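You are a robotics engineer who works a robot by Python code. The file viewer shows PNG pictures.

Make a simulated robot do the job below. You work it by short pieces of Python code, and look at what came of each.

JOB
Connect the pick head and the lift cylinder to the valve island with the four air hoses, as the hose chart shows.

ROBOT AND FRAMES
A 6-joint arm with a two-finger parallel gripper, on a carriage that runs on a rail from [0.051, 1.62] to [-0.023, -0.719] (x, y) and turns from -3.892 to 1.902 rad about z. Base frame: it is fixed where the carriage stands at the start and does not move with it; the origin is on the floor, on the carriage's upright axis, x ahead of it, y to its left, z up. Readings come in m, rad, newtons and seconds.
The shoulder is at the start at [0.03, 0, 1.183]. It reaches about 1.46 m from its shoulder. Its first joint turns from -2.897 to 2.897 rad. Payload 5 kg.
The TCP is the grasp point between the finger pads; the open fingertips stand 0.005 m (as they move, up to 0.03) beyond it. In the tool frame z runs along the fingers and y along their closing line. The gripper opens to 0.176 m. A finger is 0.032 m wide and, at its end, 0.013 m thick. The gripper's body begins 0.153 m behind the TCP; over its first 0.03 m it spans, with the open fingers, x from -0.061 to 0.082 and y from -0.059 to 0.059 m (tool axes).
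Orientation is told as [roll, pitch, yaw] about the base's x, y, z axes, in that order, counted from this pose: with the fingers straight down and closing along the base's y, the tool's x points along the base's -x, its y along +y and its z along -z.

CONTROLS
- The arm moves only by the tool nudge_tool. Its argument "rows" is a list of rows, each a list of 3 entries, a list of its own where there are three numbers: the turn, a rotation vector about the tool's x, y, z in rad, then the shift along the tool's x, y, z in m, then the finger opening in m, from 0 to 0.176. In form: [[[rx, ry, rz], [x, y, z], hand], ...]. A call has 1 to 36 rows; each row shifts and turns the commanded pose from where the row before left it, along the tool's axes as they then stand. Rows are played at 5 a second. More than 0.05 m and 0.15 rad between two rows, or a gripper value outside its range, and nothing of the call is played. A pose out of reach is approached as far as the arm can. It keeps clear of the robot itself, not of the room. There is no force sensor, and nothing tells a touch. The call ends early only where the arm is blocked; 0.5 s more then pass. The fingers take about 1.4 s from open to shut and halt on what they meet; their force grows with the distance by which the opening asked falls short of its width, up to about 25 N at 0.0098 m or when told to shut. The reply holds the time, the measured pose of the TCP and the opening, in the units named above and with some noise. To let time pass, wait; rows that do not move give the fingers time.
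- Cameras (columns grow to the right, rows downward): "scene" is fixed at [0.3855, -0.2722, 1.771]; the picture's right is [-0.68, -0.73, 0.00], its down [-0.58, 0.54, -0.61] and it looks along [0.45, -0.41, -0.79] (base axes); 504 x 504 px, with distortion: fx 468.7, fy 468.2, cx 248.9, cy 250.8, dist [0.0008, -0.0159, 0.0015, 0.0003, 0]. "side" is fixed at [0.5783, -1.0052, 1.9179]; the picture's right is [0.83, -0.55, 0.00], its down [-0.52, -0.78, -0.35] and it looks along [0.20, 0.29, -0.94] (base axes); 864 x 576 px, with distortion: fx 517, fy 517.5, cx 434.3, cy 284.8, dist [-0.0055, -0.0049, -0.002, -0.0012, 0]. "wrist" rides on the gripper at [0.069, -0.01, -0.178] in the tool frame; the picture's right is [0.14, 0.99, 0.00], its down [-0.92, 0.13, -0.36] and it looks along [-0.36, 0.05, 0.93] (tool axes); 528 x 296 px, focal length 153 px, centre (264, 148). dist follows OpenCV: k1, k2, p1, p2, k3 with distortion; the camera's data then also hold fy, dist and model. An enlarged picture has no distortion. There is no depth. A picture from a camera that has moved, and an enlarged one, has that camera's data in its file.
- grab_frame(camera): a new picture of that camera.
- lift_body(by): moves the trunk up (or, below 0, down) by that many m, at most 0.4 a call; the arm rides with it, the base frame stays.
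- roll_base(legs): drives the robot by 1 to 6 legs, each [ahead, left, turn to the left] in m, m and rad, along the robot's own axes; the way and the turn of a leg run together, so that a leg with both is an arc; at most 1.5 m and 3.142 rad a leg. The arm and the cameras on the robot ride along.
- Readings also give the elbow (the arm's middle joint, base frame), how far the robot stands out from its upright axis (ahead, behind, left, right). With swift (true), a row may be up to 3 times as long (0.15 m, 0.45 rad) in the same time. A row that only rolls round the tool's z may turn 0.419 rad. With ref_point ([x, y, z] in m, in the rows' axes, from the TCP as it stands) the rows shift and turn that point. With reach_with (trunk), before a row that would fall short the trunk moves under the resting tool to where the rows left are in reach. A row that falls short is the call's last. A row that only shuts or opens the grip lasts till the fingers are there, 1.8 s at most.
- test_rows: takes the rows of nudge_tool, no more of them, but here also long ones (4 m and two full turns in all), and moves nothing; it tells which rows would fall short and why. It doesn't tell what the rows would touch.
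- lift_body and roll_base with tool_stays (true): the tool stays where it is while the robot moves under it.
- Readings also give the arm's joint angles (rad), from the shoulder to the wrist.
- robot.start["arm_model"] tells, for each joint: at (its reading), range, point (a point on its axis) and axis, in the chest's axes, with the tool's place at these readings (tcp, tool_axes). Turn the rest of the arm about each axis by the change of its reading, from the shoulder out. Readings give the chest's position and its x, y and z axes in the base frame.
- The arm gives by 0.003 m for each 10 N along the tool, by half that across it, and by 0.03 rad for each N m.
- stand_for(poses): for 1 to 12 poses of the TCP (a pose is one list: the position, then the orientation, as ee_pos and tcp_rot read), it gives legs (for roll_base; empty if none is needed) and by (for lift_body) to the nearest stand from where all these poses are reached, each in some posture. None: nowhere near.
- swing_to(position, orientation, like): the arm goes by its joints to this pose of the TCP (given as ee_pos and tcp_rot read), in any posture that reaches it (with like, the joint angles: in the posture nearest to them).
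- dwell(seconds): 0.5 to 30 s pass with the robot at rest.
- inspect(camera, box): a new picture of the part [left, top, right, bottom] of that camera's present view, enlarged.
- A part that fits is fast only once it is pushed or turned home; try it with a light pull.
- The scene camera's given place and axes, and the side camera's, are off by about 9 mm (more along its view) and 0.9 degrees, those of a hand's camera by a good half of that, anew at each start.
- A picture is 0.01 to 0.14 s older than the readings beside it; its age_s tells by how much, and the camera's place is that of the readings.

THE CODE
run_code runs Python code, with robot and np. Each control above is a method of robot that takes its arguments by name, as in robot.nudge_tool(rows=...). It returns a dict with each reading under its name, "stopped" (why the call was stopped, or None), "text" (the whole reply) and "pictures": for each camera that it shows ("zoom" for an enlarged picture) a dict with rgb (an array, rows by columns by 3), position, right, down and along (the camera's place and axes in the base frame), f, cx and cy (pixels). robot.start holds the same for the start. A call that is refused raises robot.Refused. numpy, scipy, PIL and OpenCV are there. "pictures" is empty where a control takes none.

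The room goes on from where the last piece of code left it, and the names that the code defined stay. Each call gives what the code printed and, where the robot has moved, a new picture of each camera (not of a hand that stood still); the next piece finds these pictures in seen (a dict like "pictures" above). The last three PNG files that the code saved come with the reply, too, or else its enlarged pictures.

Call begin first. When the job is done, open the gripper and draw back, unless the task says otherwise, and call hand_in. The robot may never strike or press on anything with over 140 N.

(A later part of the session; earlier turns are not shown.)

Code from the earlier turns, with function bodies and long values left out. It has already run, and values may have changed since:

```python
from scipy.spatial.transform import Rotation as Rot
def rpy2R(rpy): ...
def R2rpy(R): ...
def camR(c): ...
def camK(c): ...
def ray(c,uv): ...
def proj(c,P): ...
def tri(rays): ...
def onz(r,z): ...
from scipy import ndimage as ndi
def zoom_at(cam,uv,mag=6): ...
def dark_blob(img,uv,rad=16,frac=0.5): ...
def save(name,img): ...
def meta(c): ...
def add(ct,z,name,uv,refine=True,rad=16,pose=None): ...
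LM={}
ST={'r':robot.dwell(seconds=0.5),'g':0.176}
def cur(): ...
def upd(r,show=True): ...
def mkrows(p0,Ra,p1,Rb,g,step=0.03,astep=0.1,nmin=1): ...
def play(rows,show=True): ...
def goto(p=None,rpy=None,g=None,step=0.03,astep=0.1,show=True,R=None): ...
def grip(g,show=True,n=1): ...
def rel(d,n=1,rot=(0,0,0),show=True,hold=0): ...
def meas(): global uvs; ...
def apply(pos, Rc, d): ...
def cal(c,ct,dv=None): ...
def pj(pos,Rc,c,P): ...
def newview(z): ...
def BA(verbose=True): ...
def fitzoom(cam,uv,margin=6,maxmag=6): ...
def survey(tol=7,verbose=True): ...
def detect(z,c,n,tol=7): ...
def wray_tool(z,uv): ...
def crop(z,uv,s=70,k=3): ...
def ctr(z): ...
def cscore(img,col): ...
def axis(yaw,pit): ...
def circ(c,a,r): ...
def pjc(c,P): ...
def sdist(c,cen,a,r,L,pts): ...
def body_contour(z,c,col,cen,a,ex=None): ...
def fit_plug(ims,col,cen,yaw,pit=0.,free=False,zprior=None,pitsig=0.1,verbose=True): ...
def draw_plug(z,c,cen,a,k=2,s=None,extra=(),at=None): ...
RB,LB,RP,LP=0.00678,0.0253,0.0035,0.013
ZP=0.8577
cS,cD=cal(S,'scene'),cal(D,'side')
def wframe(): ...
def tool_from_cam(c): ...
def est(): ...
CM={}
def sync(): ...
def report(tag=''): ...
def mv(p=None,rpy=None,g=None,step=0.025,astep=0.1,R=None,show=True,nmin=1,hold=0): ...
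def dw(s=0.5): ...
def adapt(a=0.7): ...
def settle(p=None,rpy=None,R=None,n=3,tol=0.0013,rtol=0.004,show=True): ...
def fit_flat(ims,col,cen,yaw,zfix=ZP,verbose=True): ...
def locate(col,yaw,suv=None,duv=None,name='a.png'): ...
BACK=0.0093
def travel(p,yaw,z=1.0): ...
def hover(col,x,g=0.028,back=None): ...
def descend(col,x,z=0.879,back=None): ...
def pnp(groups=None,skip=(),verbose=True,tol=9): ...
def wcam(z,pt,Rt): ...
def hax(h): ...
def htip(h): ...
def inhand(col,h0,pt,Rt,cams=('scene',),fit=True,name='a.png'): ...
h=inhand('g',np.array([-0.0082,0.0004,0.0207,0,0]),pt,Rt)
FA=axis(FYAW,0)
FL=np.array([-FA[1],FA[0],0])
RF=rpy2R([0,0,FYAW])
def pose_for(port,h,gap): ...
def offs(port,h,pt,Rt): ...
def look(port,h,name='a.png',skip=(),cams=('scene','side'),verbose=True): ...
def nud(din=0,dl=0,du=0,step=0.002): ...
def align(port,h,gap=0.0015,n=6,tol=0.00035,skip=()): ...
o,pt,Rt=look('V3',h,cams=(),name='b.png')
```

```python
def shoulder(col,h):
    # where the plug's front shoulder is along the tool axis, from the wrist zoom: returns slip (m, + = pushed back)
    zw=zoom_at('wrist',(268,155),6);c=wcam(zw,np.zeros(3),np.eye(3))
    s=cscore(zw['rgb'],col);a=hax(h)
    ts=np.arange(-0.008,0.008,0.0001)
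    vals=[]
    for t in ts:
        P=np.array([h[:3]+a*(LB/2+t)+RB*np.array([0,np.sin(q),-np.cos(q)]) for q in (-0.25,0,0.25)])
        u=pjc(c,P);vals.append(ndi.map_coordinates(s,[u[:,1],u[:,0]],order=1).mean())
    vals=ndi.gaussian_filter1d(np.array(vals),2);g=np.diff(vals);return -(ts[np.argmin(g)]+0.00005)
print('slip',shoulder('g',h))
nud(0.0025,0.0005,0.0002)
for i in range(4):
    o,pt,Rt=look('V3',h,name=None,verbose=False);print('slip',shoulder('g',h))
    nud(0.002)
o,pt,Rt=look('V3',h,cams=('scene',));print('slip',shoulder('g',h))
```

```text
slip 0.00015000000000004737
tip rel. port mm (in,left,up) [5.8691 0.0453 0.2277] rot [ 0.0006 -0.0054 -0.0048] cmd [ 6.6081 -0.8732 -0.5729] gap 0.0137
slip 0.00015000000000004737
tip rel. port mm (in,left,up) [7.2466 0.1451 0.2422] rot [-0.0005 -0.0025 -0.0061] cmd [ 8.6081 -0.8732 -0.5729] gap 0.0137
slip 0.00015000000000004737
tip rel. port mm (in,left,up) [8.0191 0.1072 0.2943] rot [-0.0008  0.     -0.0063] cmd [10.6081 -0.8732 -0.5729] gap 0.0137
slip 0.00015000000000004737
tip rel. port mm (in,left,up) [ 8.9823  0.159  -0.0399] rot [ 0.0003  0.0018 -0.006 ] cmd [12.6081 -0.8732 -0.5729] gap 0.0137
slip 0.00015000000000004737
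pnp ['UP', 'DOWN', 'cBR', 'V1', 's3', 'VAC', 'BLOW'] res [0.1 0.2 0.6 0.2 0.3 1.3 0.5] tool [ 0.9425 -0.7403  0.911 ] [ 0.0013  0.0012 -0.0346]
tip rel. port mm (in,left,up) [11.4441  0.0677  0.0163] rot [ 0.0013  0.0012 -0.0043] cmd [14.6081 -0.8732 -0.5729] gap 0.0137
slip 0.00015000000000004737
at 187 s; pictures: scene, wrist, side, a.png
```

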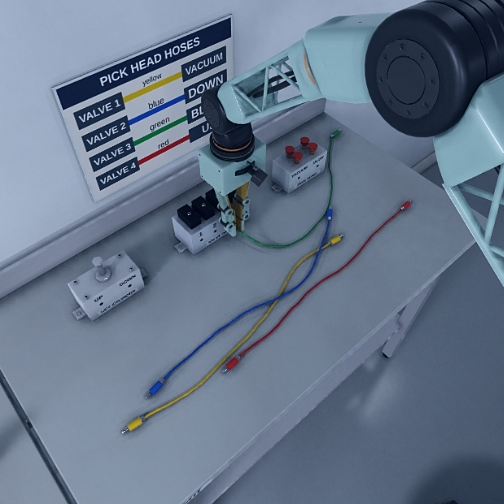

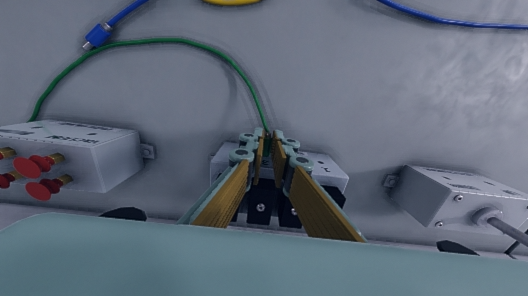

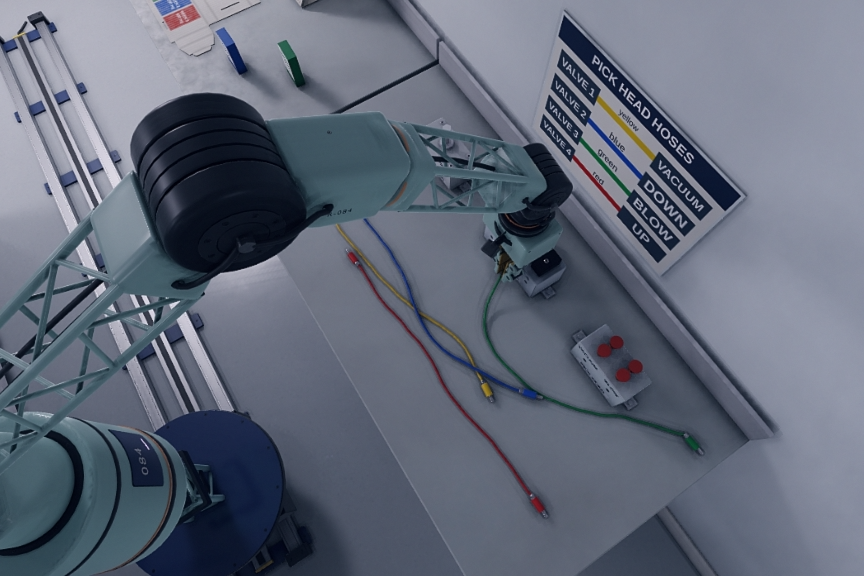

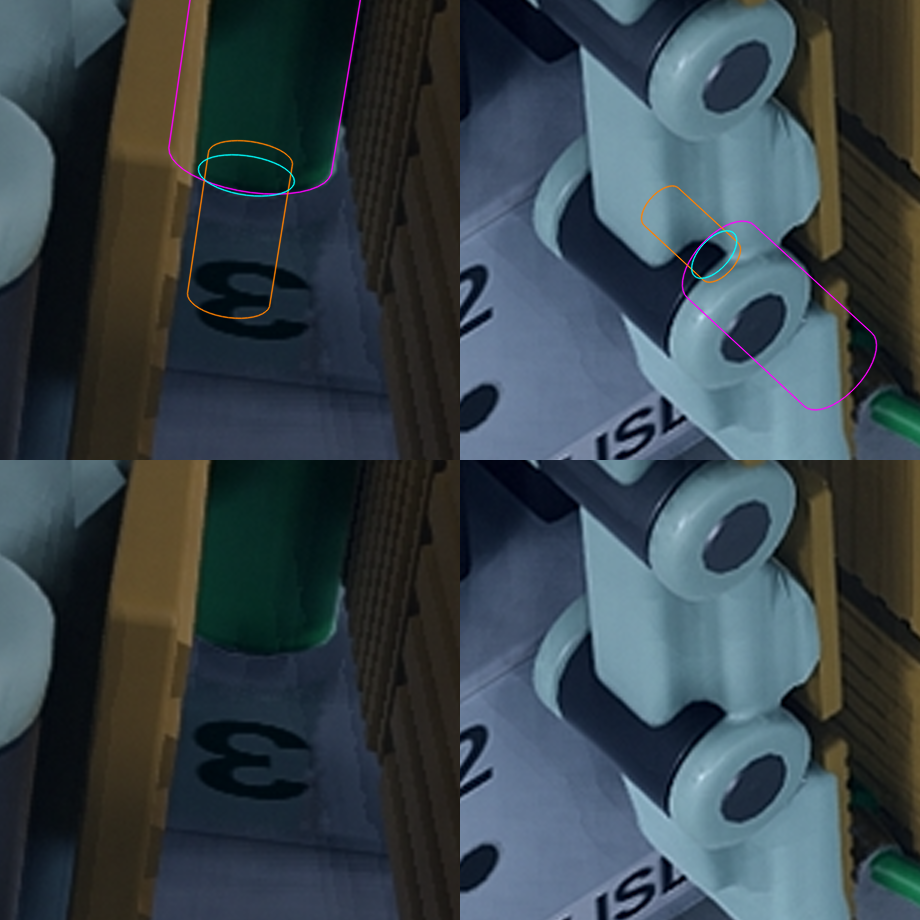

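```python
for i in range(3):
    nud(0.0015)
    o,pt,Rt=look('V3',h,name=None,verbose=False);print('slip',round(shoulder('g',h),5))
```

```text
tip rel. port mm (in,left,up) [13.4811  0.169   0.0004] rot [ 0.0004  0.0037 -0.005 ] cmd [16.1081 -0.8732 -0.5729] gap 0.0137
slip 0.00015
tip rel. port mm (in,left,up) [13.5118  0.1951 -0.0673] rot [ 0.0014  0.0051 -0.0038] cmd [17.6081 -0.8732 -0.5729] gap 0.0137
slip 0.00015
tip rel. port mm (in,left,up) [13.392   0.0122  0.5183] rot [ 0.0009  0.0064 -0.0026] cmd [19.1081 -0.8732 -0.5729] gap 0.0137
slip 0.00025
at 190 s; pictures: scene, wrist, side, 539_zoom.png, 540_zoom.png, 541_zoom.png
```

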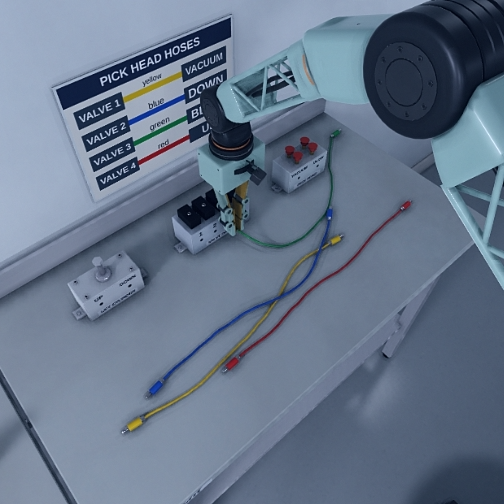

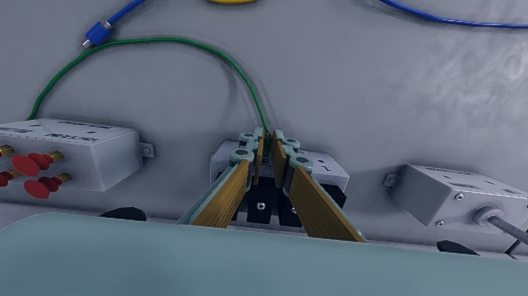

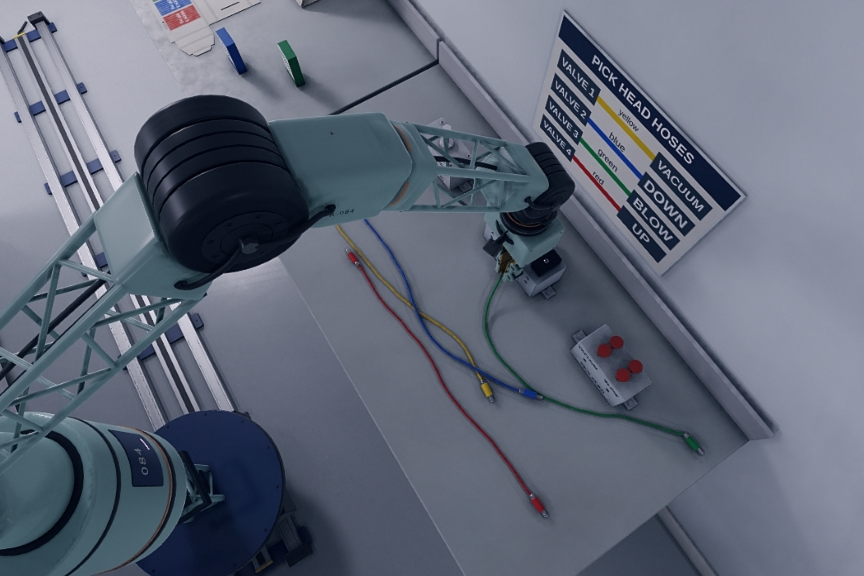

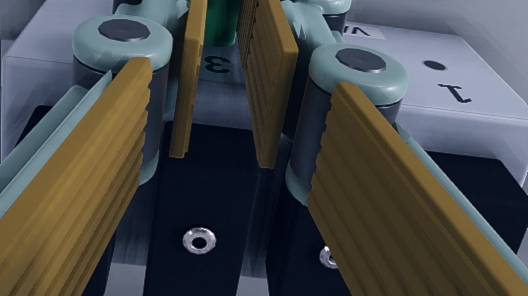

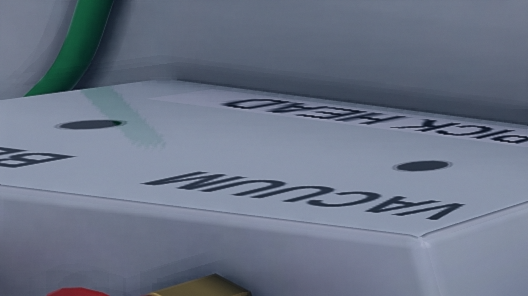

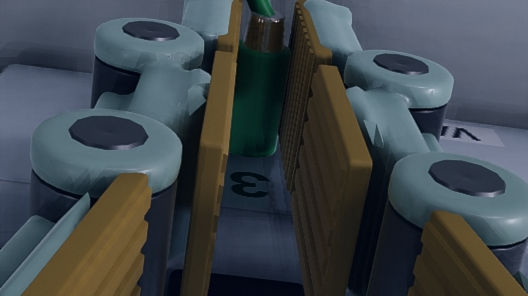

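```python
for d in (-0.005,-0.0015,-0.0012):
    nud(d)
    o,pt,Rt=look('V3',h,name=None,verbose=False);print('slip',round(shoulder('g',h),5))
```

```text
tip rel. port mm (in,left,up) [13.3969  0.0258  0.5071] rot [ 0.0009 -0.0023 -0.0028] cmd [14.1081 -0.8732 -0.5729] gap 0.0137
slip 0.00015
tip rel. port mm (in,left,up) [13.4659  0.0568  0.1338] rot [ 0.0018 -0.0057 -0.0031] cmd [12.6081 -0.8732 -0.5729] gap 0.0137
slip 0.00015
tip rel. port mm (in,left,up) [13.3521  0.0803  0.3817] rot [ 0.0009 -0.0102 -0.0034] cmd [11.4081 -0.8732 -0.5729] gap 0.0137
slip 0.00015
at 193 s; pictures: scene, wrist, side, 561_zoom.png, 562_zoom.png, 563_zoom.png
```

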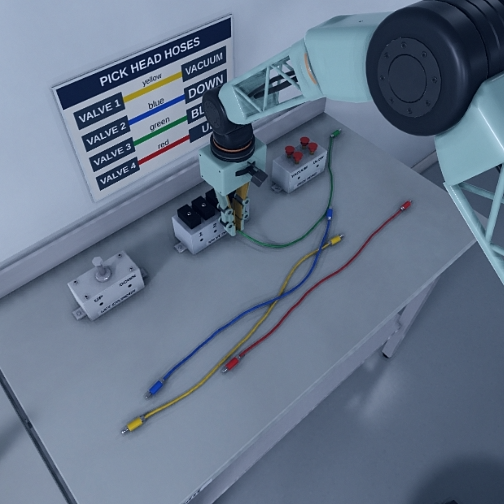

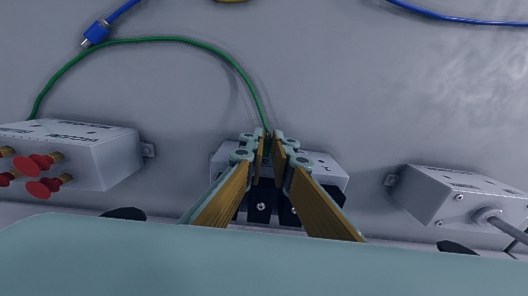

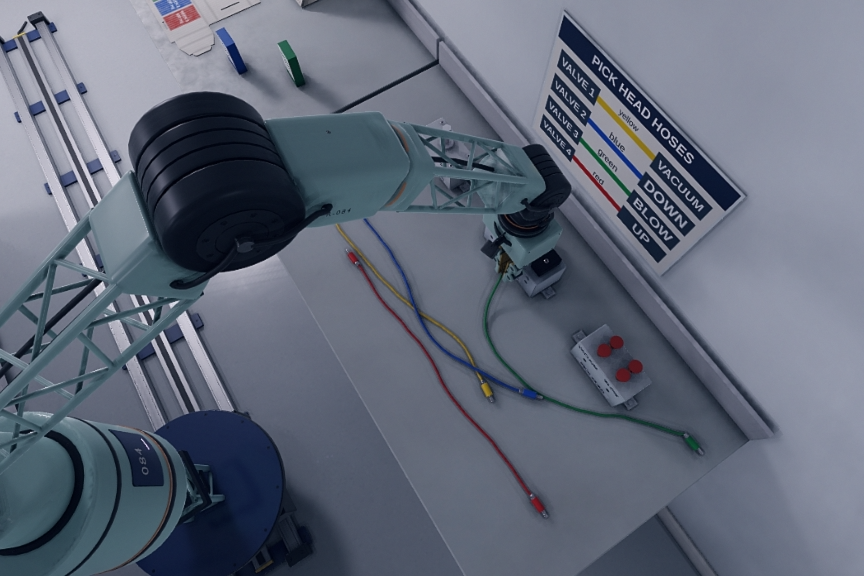

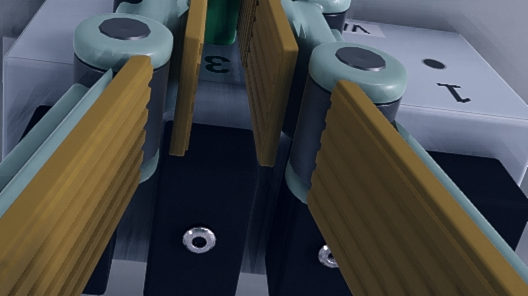

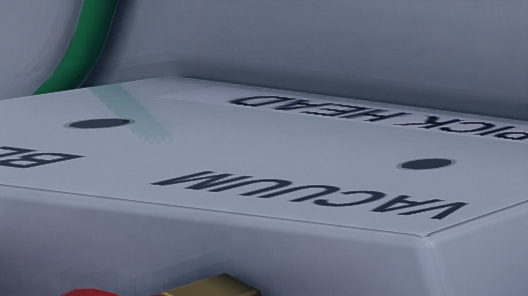

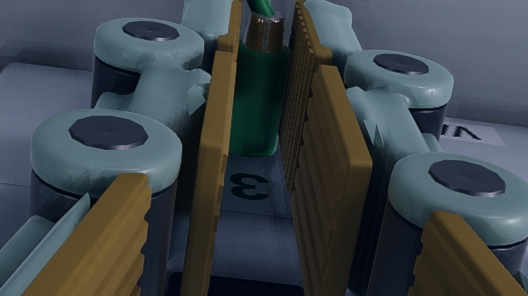

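```python
nud(0.006);o,pt,Rt=look('V3',h,name=None,verbose=False)
nud(-0.0033);o,pt,Rt=look('V3',h,name=None,verbose=False)
grip(0.024,n=2);dw()
nud(-0.003)
mv(CM['p']+[0,0,0.03],step=0.006,show=False)
mv(CM['p']+[-0.05,0,0.04],step=0.015,g=0.024);dw()
def check(port,col,name='a.png',cams=('wrist','scene','side')):
    P=LM[port]-FA*LB/2;t=[]
    for k in cams:
        c0={'scene':cS,'side':cD}.get(k) or cal(wframe(),'wrist')
        z=zoom_at(k,proj(c0,P)[0],6);c=cal(z,k)
        if k=='wrist': c=wcam(z,*pnp(verbose=False))
        t.append(np.vstack([draw_plug(z,c,P,FA,3,200,at=P),draw_plug(z,c,None,None,3,200,at=P)]))
    save(name,np.hstack(t))
check('V3','g')
```

```text
tip rel. port mm (in,left,up) [13.4347 -0.0061  0.2125] rot [ 0.0032  0.0002 -0.002 ] cmd [17.4081 -0.8732 -0.5729] gap 0.0137
tip rel. port mm (in,left,up) [13.446   0.0227  0.1779] rot [ 0.0027 -0.0028 -0.0023] cmd [14.1081 -0.8732 -0.5729] gap 0.0137
t 196.4 pos [0.9441, -0.7397, 0.9108] rot [0.002, -0.003, -0.032] gap 0.0236  
 t 201.3 p [ 0.8912 -0.7388  0.9814] rpy [ 0.0014 -0.0052 -0.0319] err mm [-0.8813  2.5182  1.0438] rot [ 0.0012 -0.0052 -0.0016] gap 0.0236
at 202 s; pictures: scene, wrist, side, a.png
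```

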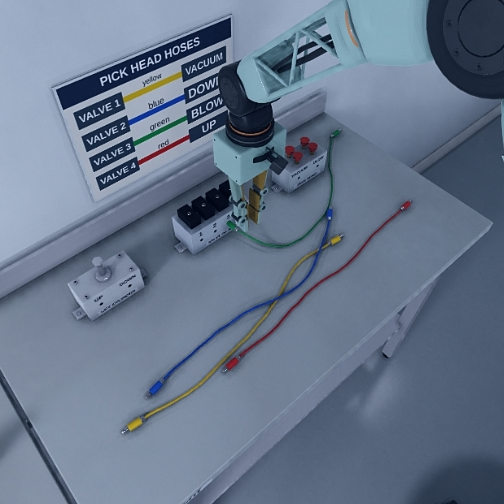

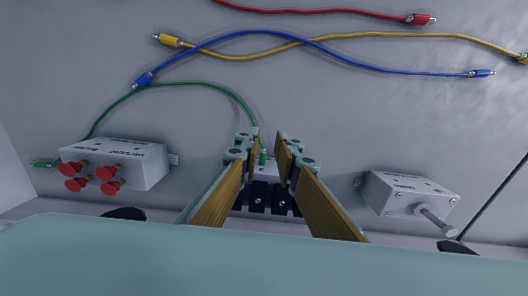

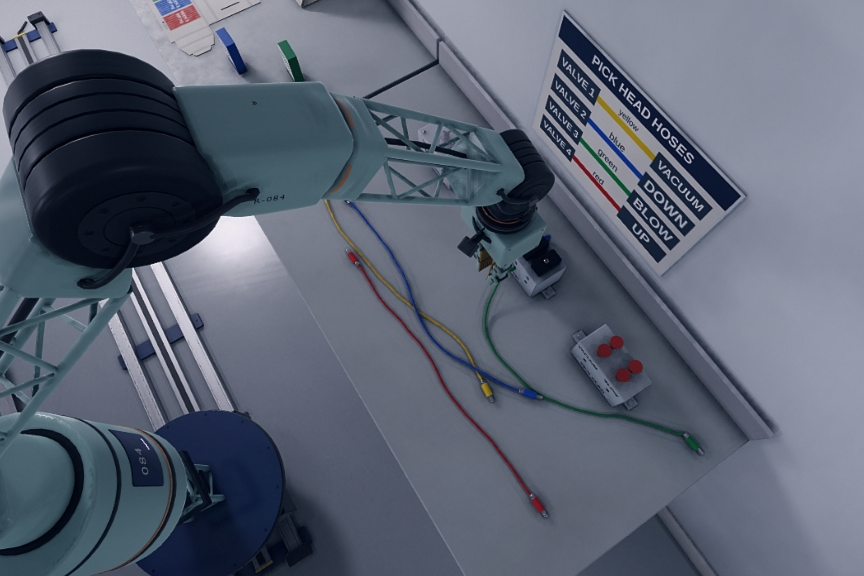

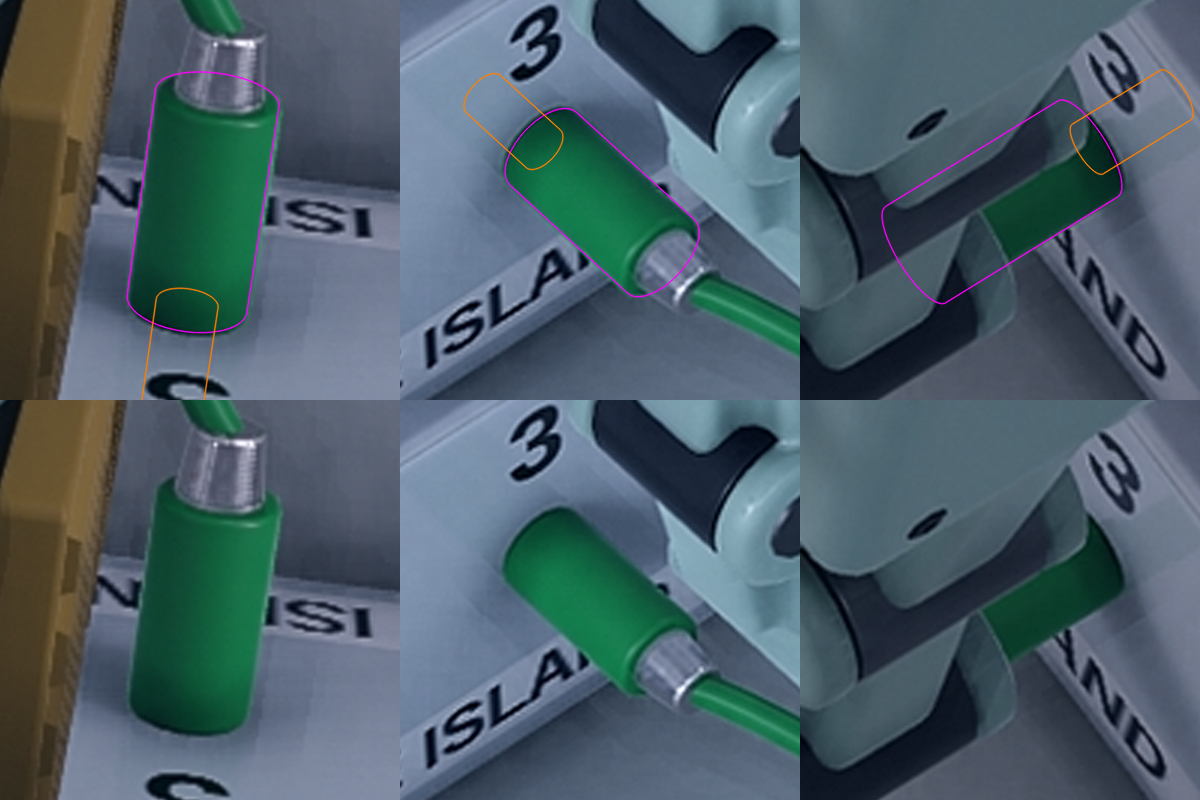

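```python
mv([0.72,-0.50,1.02],[0,0,0],show=False)
zd=zoom_at('side',(520,380),4)
print(onz(ray(cD,(531,394)),ZP),onz(ray(cD,(693,441)),ZP))
xb=locate('b',-0.85,(329,214),(531,394),name='b.png')
save('a.png',zd['rgb'])
```

```text
[ 0.8343 -0.9752  0.8577] [ 1.0409 -1.2297  0.8577]
b [ 0.8322 -0.9731  0.8574 -0.9165  0.    ] med 0.34
at 205 s; pictures: scene, wrist, side, b.png, a.png
```

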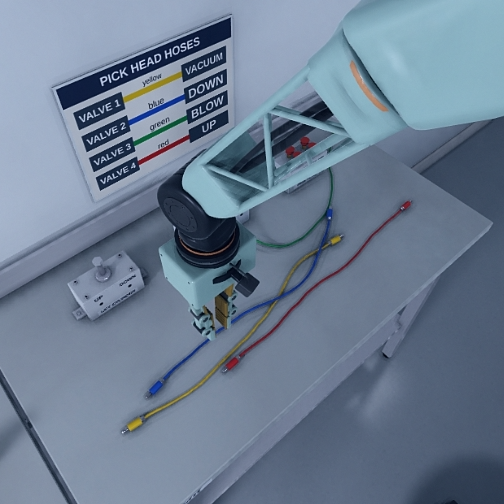

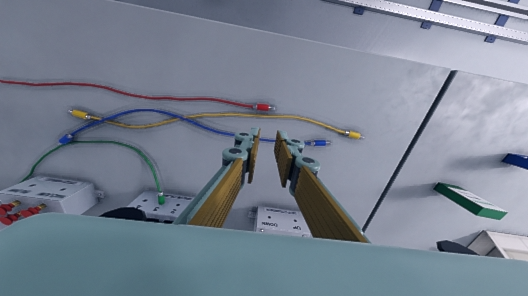

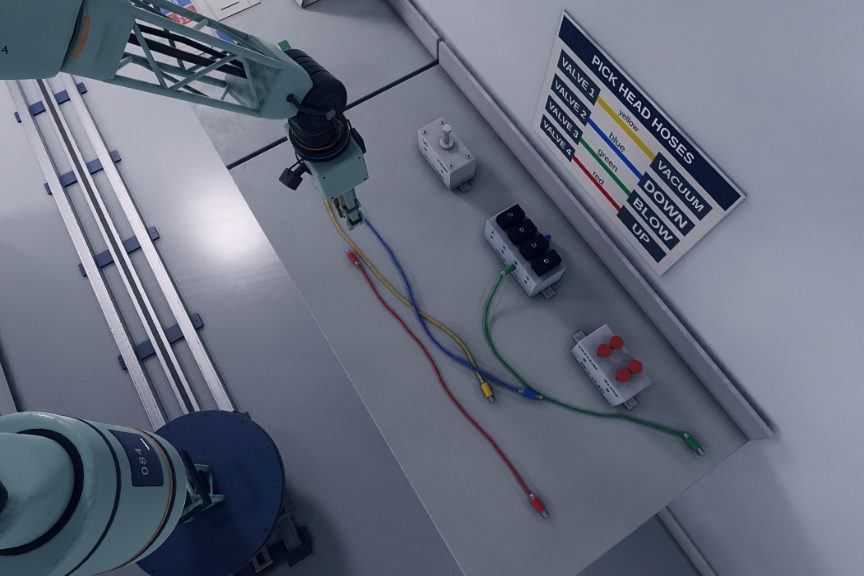

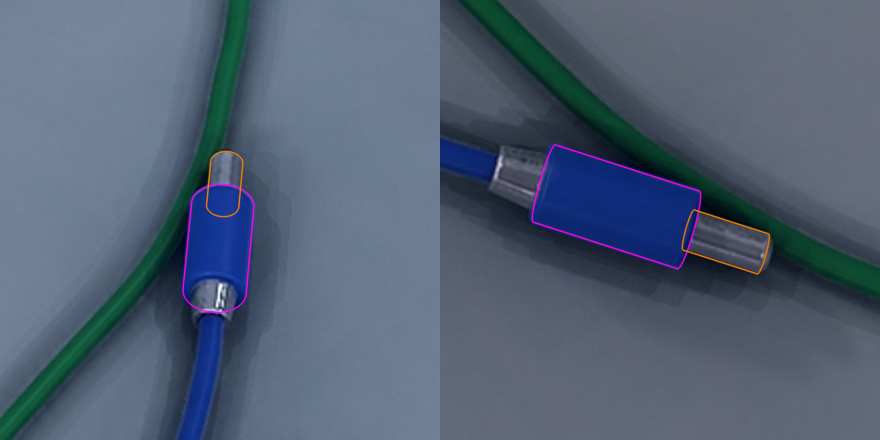

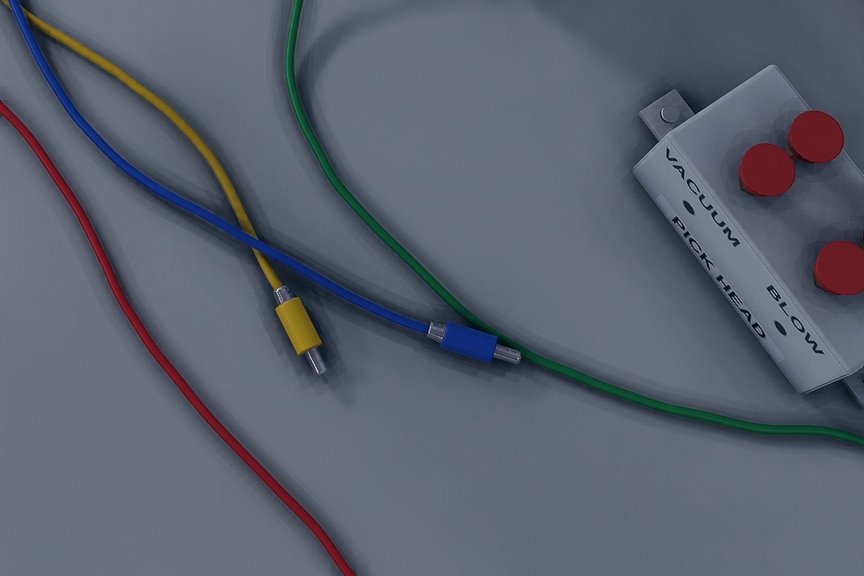

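```python
f=hover('b',xb,g=0.024)
x2=xb.copy();x2[:2]=(xb[:2]+f[:2])/2;x2[3]=(xb[3]+f[3])/2
t=x2[:3]-axis(x2[3],0)*0.004
settle([t[0],t[1],0.894],[0,0,x2[3]],n=2)
mv([t[0],t[1],0.8845],step=0.004,show=False);dw();report()
zw0=zoom_at('wrist',(268,150),4)
Lf=np.array([-np.sin(x2[3]),np.cos(x2[3]),0])
mv(CM['p']-Lf*0.028,step=0.004,show=False);dw();report()
zw=zoom_at('wrist',(268,150),4)
save('b.png',np.vstack([zw0['rgb'],zw['rgb']]))
```

```text
settled(1) t 212.2 p [ 0.8271 -0.9654  0.9154] rpy [-0.0032  0.002  -0.9164] err mm [0.5766 0.3621 0.3603] rot [-0.0003  0.0038  0.0002] gap 0.0236
b [ 0.8323 -0.9728  0.8577 -0.9138  0.    ] med 0.67
settled(1) t 214.6 p [ 0.8302 -0.9689  0.8937] rpy [-0.0001 -0.0056 -0.9075] err mm [ 0.3463  0.8649 -0.3122] rot [-0.0044 -0.0034  0.0077] gap 0.0236
 t 216.1 p [ 0.8285 -0.9703  0.8844] rpy [-0.0013 -0.0049 -0.9091] err mm [-1.321  -0.5495 -0.1416] rot [-0.0047 -0.0019  0.006 ] gap 0.0236
 t 218.6 p [ 0.8074 -0.987   0.8846] rpy [-0.0013 -0.0065 -0.9087] err mm [-0.2788 -0.1314  0.0649] rot [-0.006  -0.0029  0.0064] gap 0.0236
at 219 s; pictures: scene, wrist, side, a.png, b.png
```

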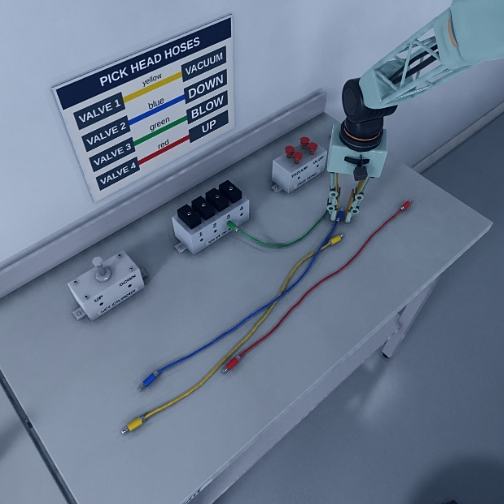

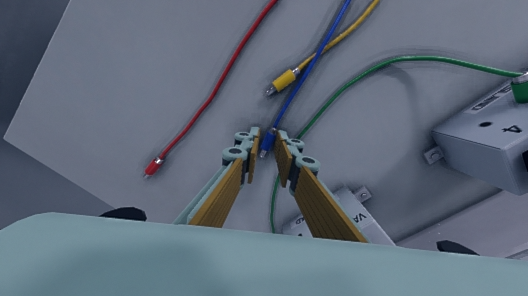

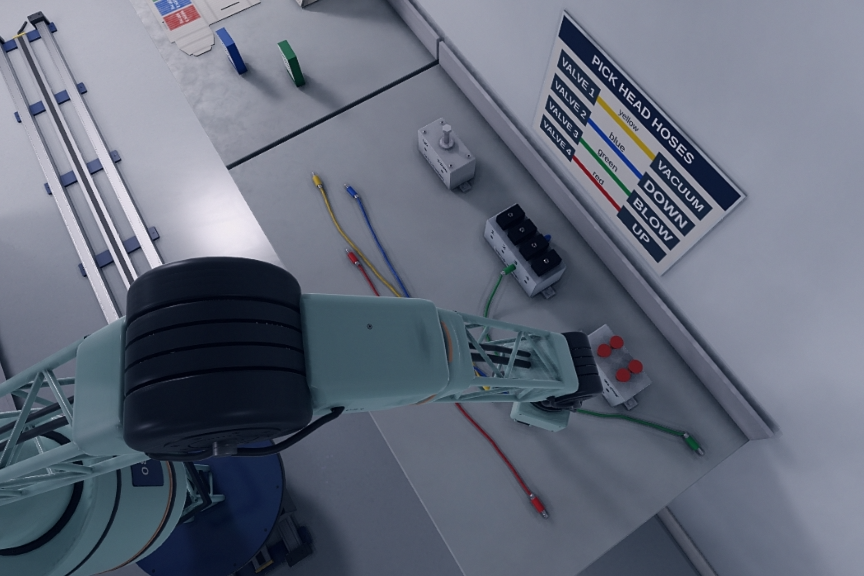

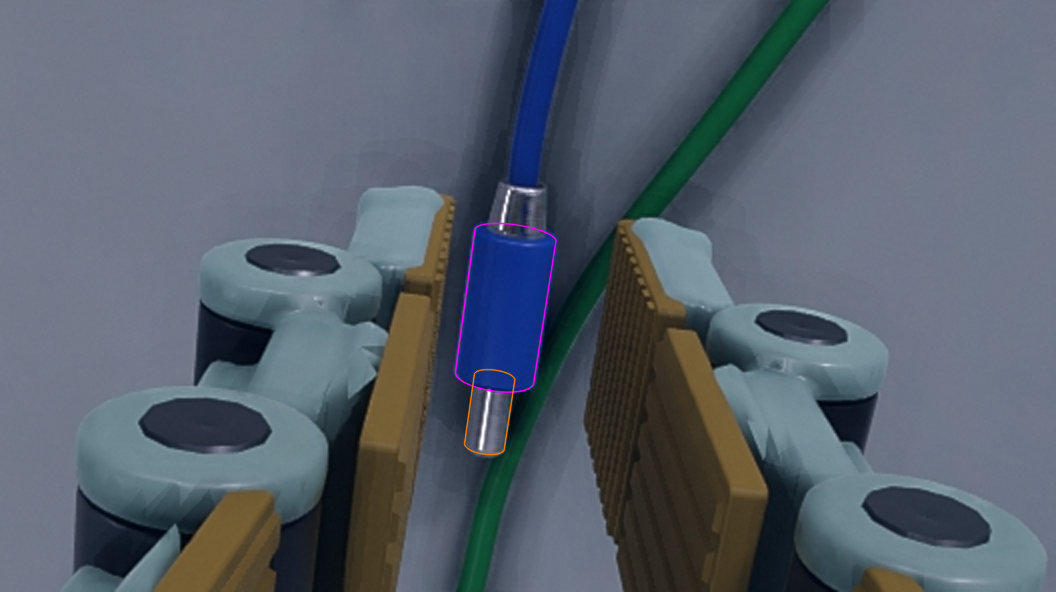

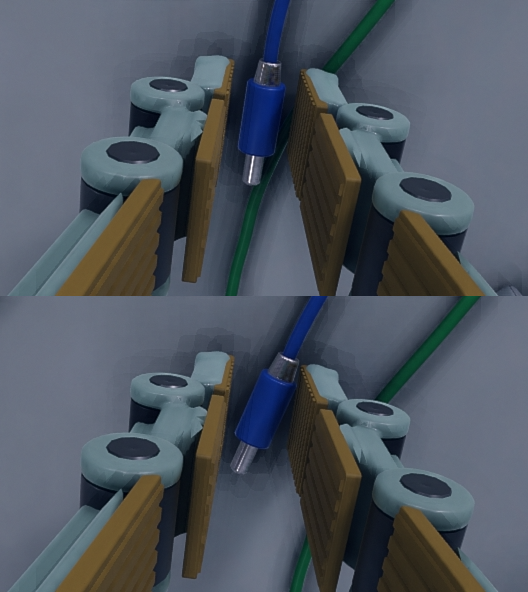

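```python
mv(CM['p']+Lf*0.001+[0,0,0.03],step=0.006,show=False);dw()
def refit(col,x):
    P=x[:3];zw=zoom_at('wrist',proj(cal(wframe(),'wrist'),P)[0],5);cw=wcam(zw,*pnp(verbose=False))
    f=fit_flat([(zw,cw)],col,x[:3],x[3])
    save('a.png',draw_plug(zw,cw,f[:3],axis(f[3],0),2));return f
g0=x2.copy();g0[:3]-=Lf*0.028;g0[3]-=0.28
f=refit('b',g0)
zs=zoom_at('scene',proj(cS,f[:3])[0],6);c=cal(zs,'scene');save('b.png',draw_plug(zs,c,f[:3],axis(f[3],0),2))
```

```text
b [ 0.8108 -0.9873  0.8577 -1.1692  0.    ] med 0.58
at 221 s; pictures: scene, wrist, side, a.png, b.png
```

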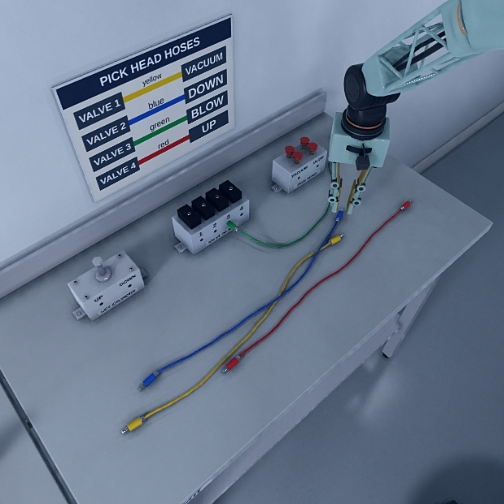

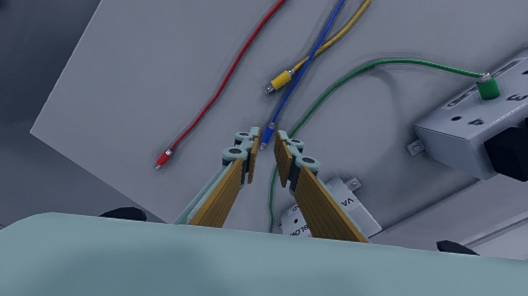

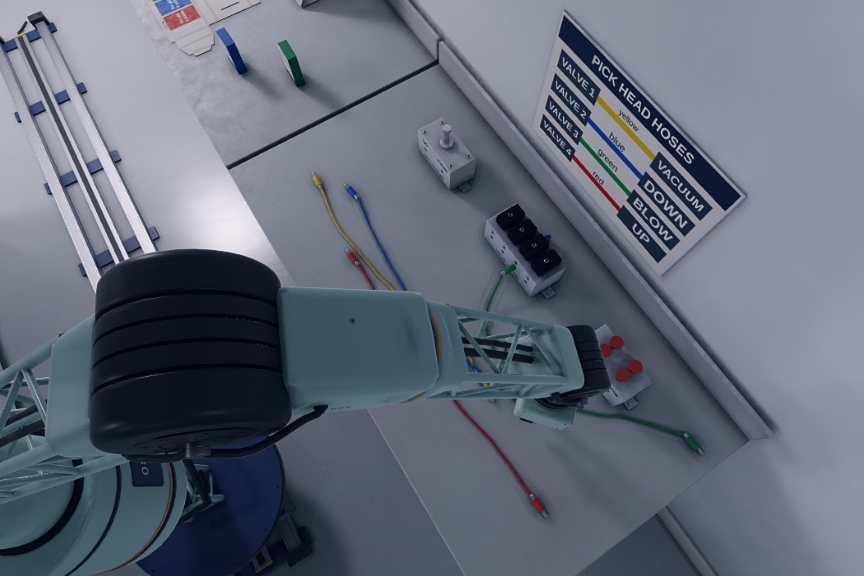

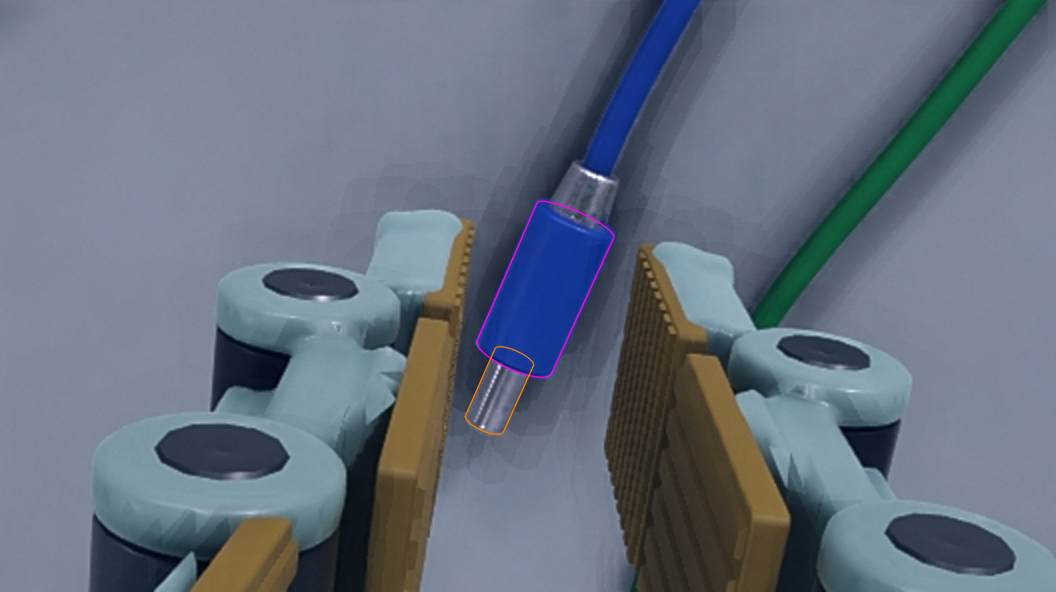

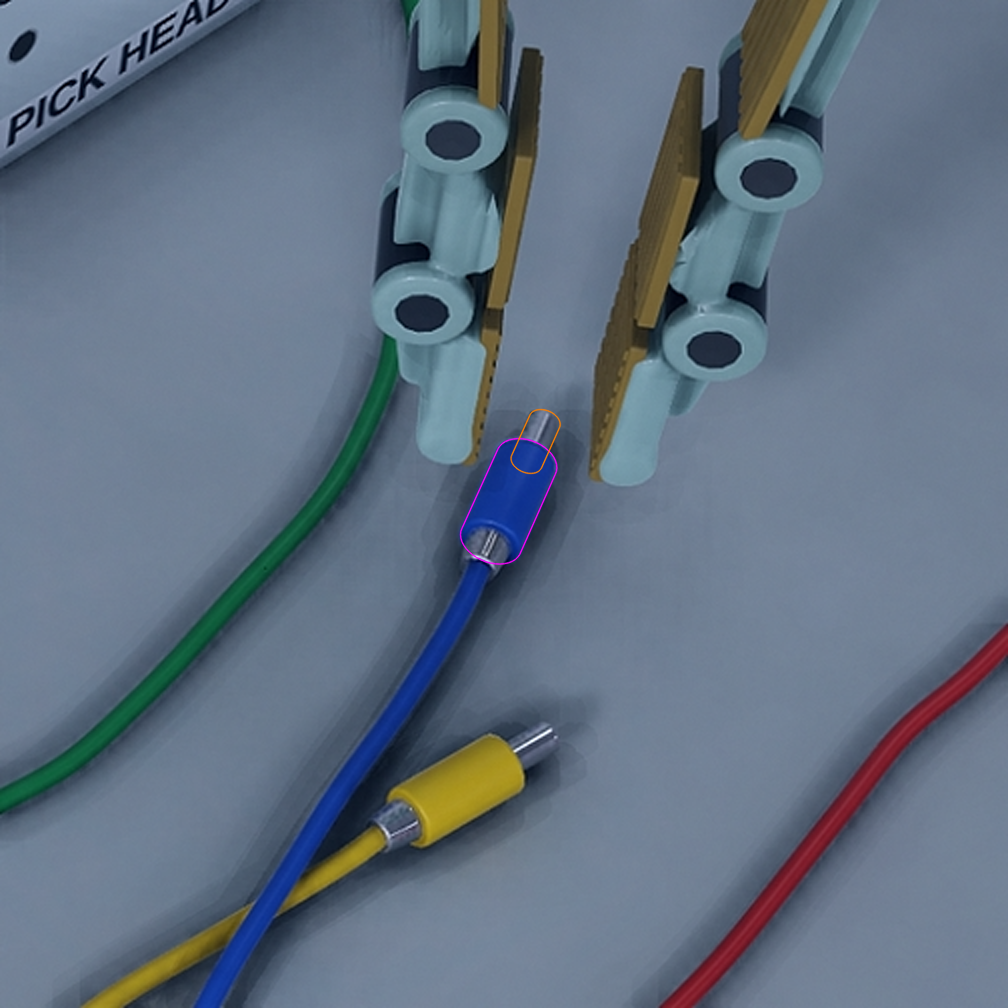

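```python
ST['g']=0.0205
t=f[:3]-axis(f[3],0)*BACK
mv([t[0],t[1],0.912],[0,0,f[3]],show=False);dw()
f=descend('b',f,z=0.8785)
def close_lift(col,f,lift=0.05):
    grip(0.0,n=2);dw()
    pt,Rt=pnp();h0=np.array([*(Rt.T@(f[:3]-pt)),0,0]);h0[1]=0.0005;print('h0',h0)
    h1=inhand(col,h0,pt,Rt,cams=(),name='c.png')
    mv(CM['p']+[0,0,lift],step=0.008,show=False);dw();return h1
```

```text
settled(1) t 224.4 p [ 0.8077 -0.9783  0.8934] rpy [ 0.0015 -0.0023 -1.1665] err mm [0.5237 0.4665 1.381 ] rot [-0.0015 -0.0023  0.0027] gap 0.0206
 t 225.8 p [ 0.8075 -0.9794  0.8782] rpy [ 0.0018 -0.0025 -1.1679] err mm [ 0.364  -0.6658 -0.26  ] rot [-0.0016 -0.0026  0.0013] gap 0.0206
b [ 0.8114 -0.9873  0.8577 -1.1726  0.    ] med 0.42
plug in tool [-0.0087  0.0003  0.02  ] dyaw -0.004712624267300569
at 226 s; pictures: scene, wrist, side, b.png
```

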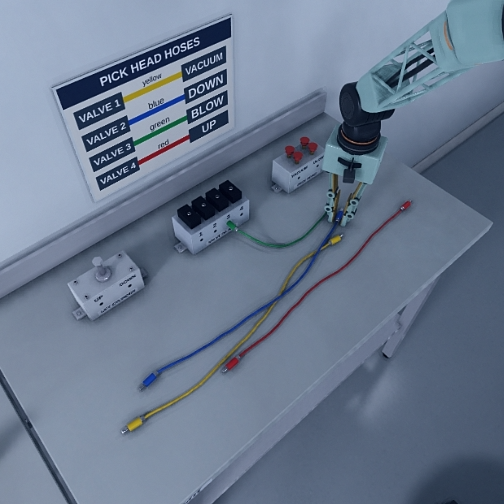

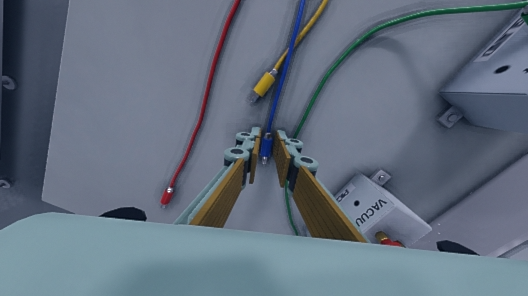

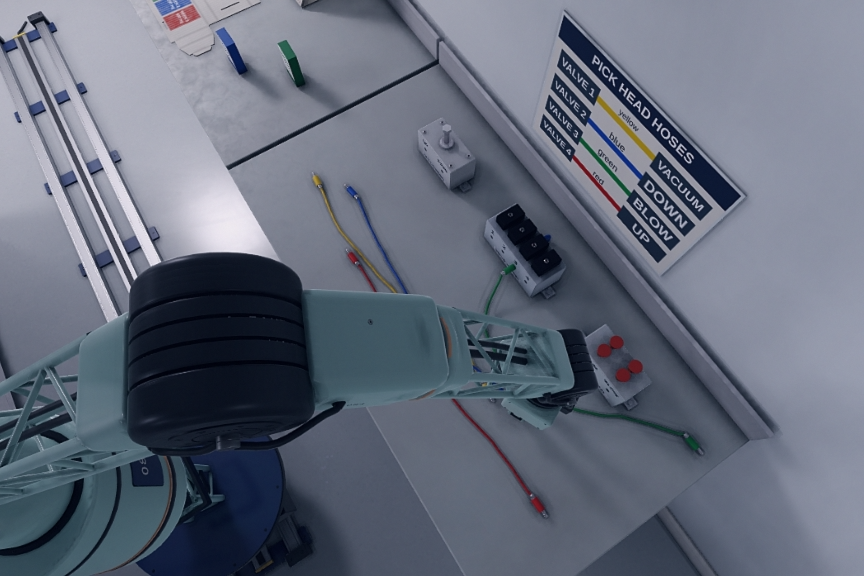

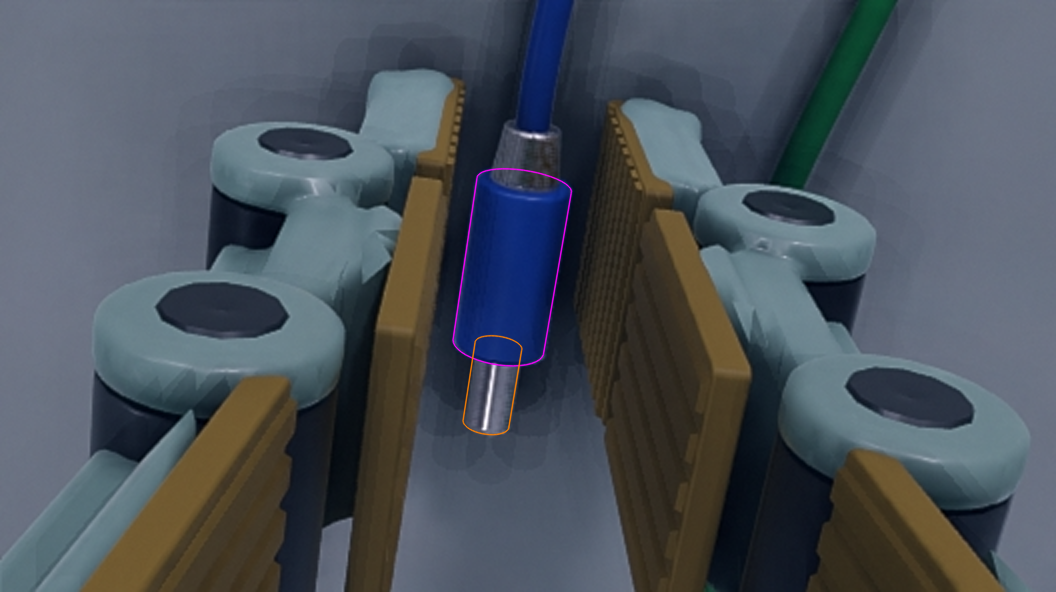

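```python
h=close_lift('b',f,0.06)
```

```text
t 226.8 pos [0.8079, -0.9789, 0.8785] rot [-0.001, 0.003, -1.165] gap 0.0136  
pnp ['VAC'] res [0.1] tool [ 0.8075 -0.9787  0.8783] [ 0.002   0.003  -1.1676]
h0 [-0.0095  0.0005  0.0206  0.      0.    ]
inhand [-0.0094  0.0005  0.0206  0.      0.    ] tip [-0.035   0.0005  0.0206]
at 230 s; pictures: scene, wrist, side, c.png
```

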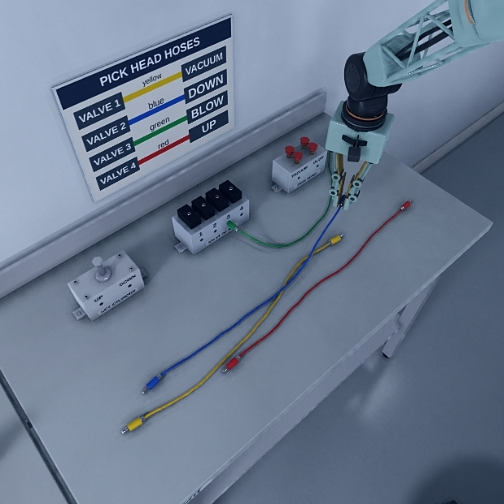

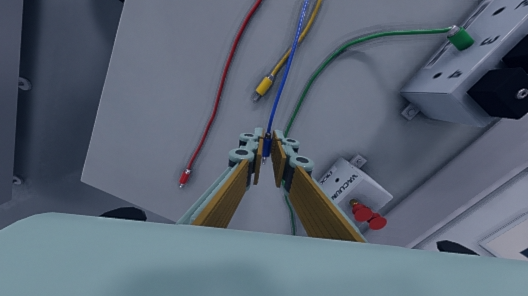

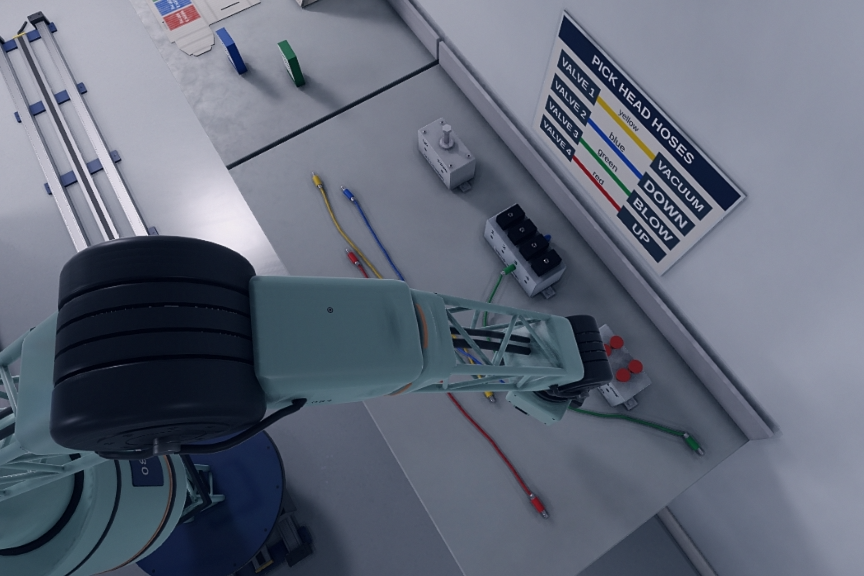

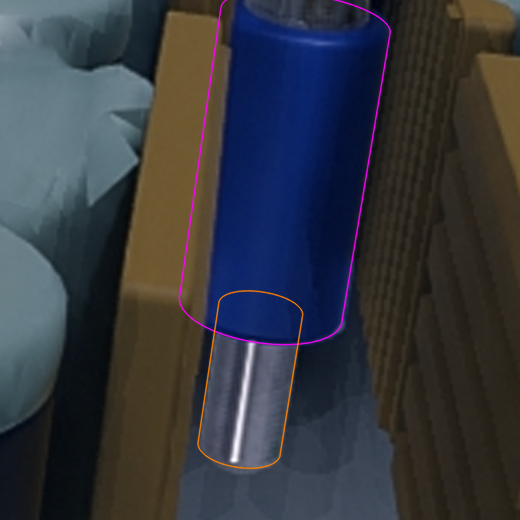

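```python
mv([0.87,-0.87,0.955],[0,0,-0.7],step=0.012,astep=0.06,show=False)
mv(pose_for('V2',h,0.045)+[0,0,0.035],R=RF,step=0.012,astep=0.06);dw();adapt(0.9)
```

```text
t 235.9 p [ 0.8836 -0.6963  0.9439] rpy [-0.0009  0.0004 -0.032 ] err mm [-2.6046  0.473  -2.1395] rot [-0.0009  0.0004 -0.0017] gap 0.0136
at 236 s; pictures: scene, wrist, side
```

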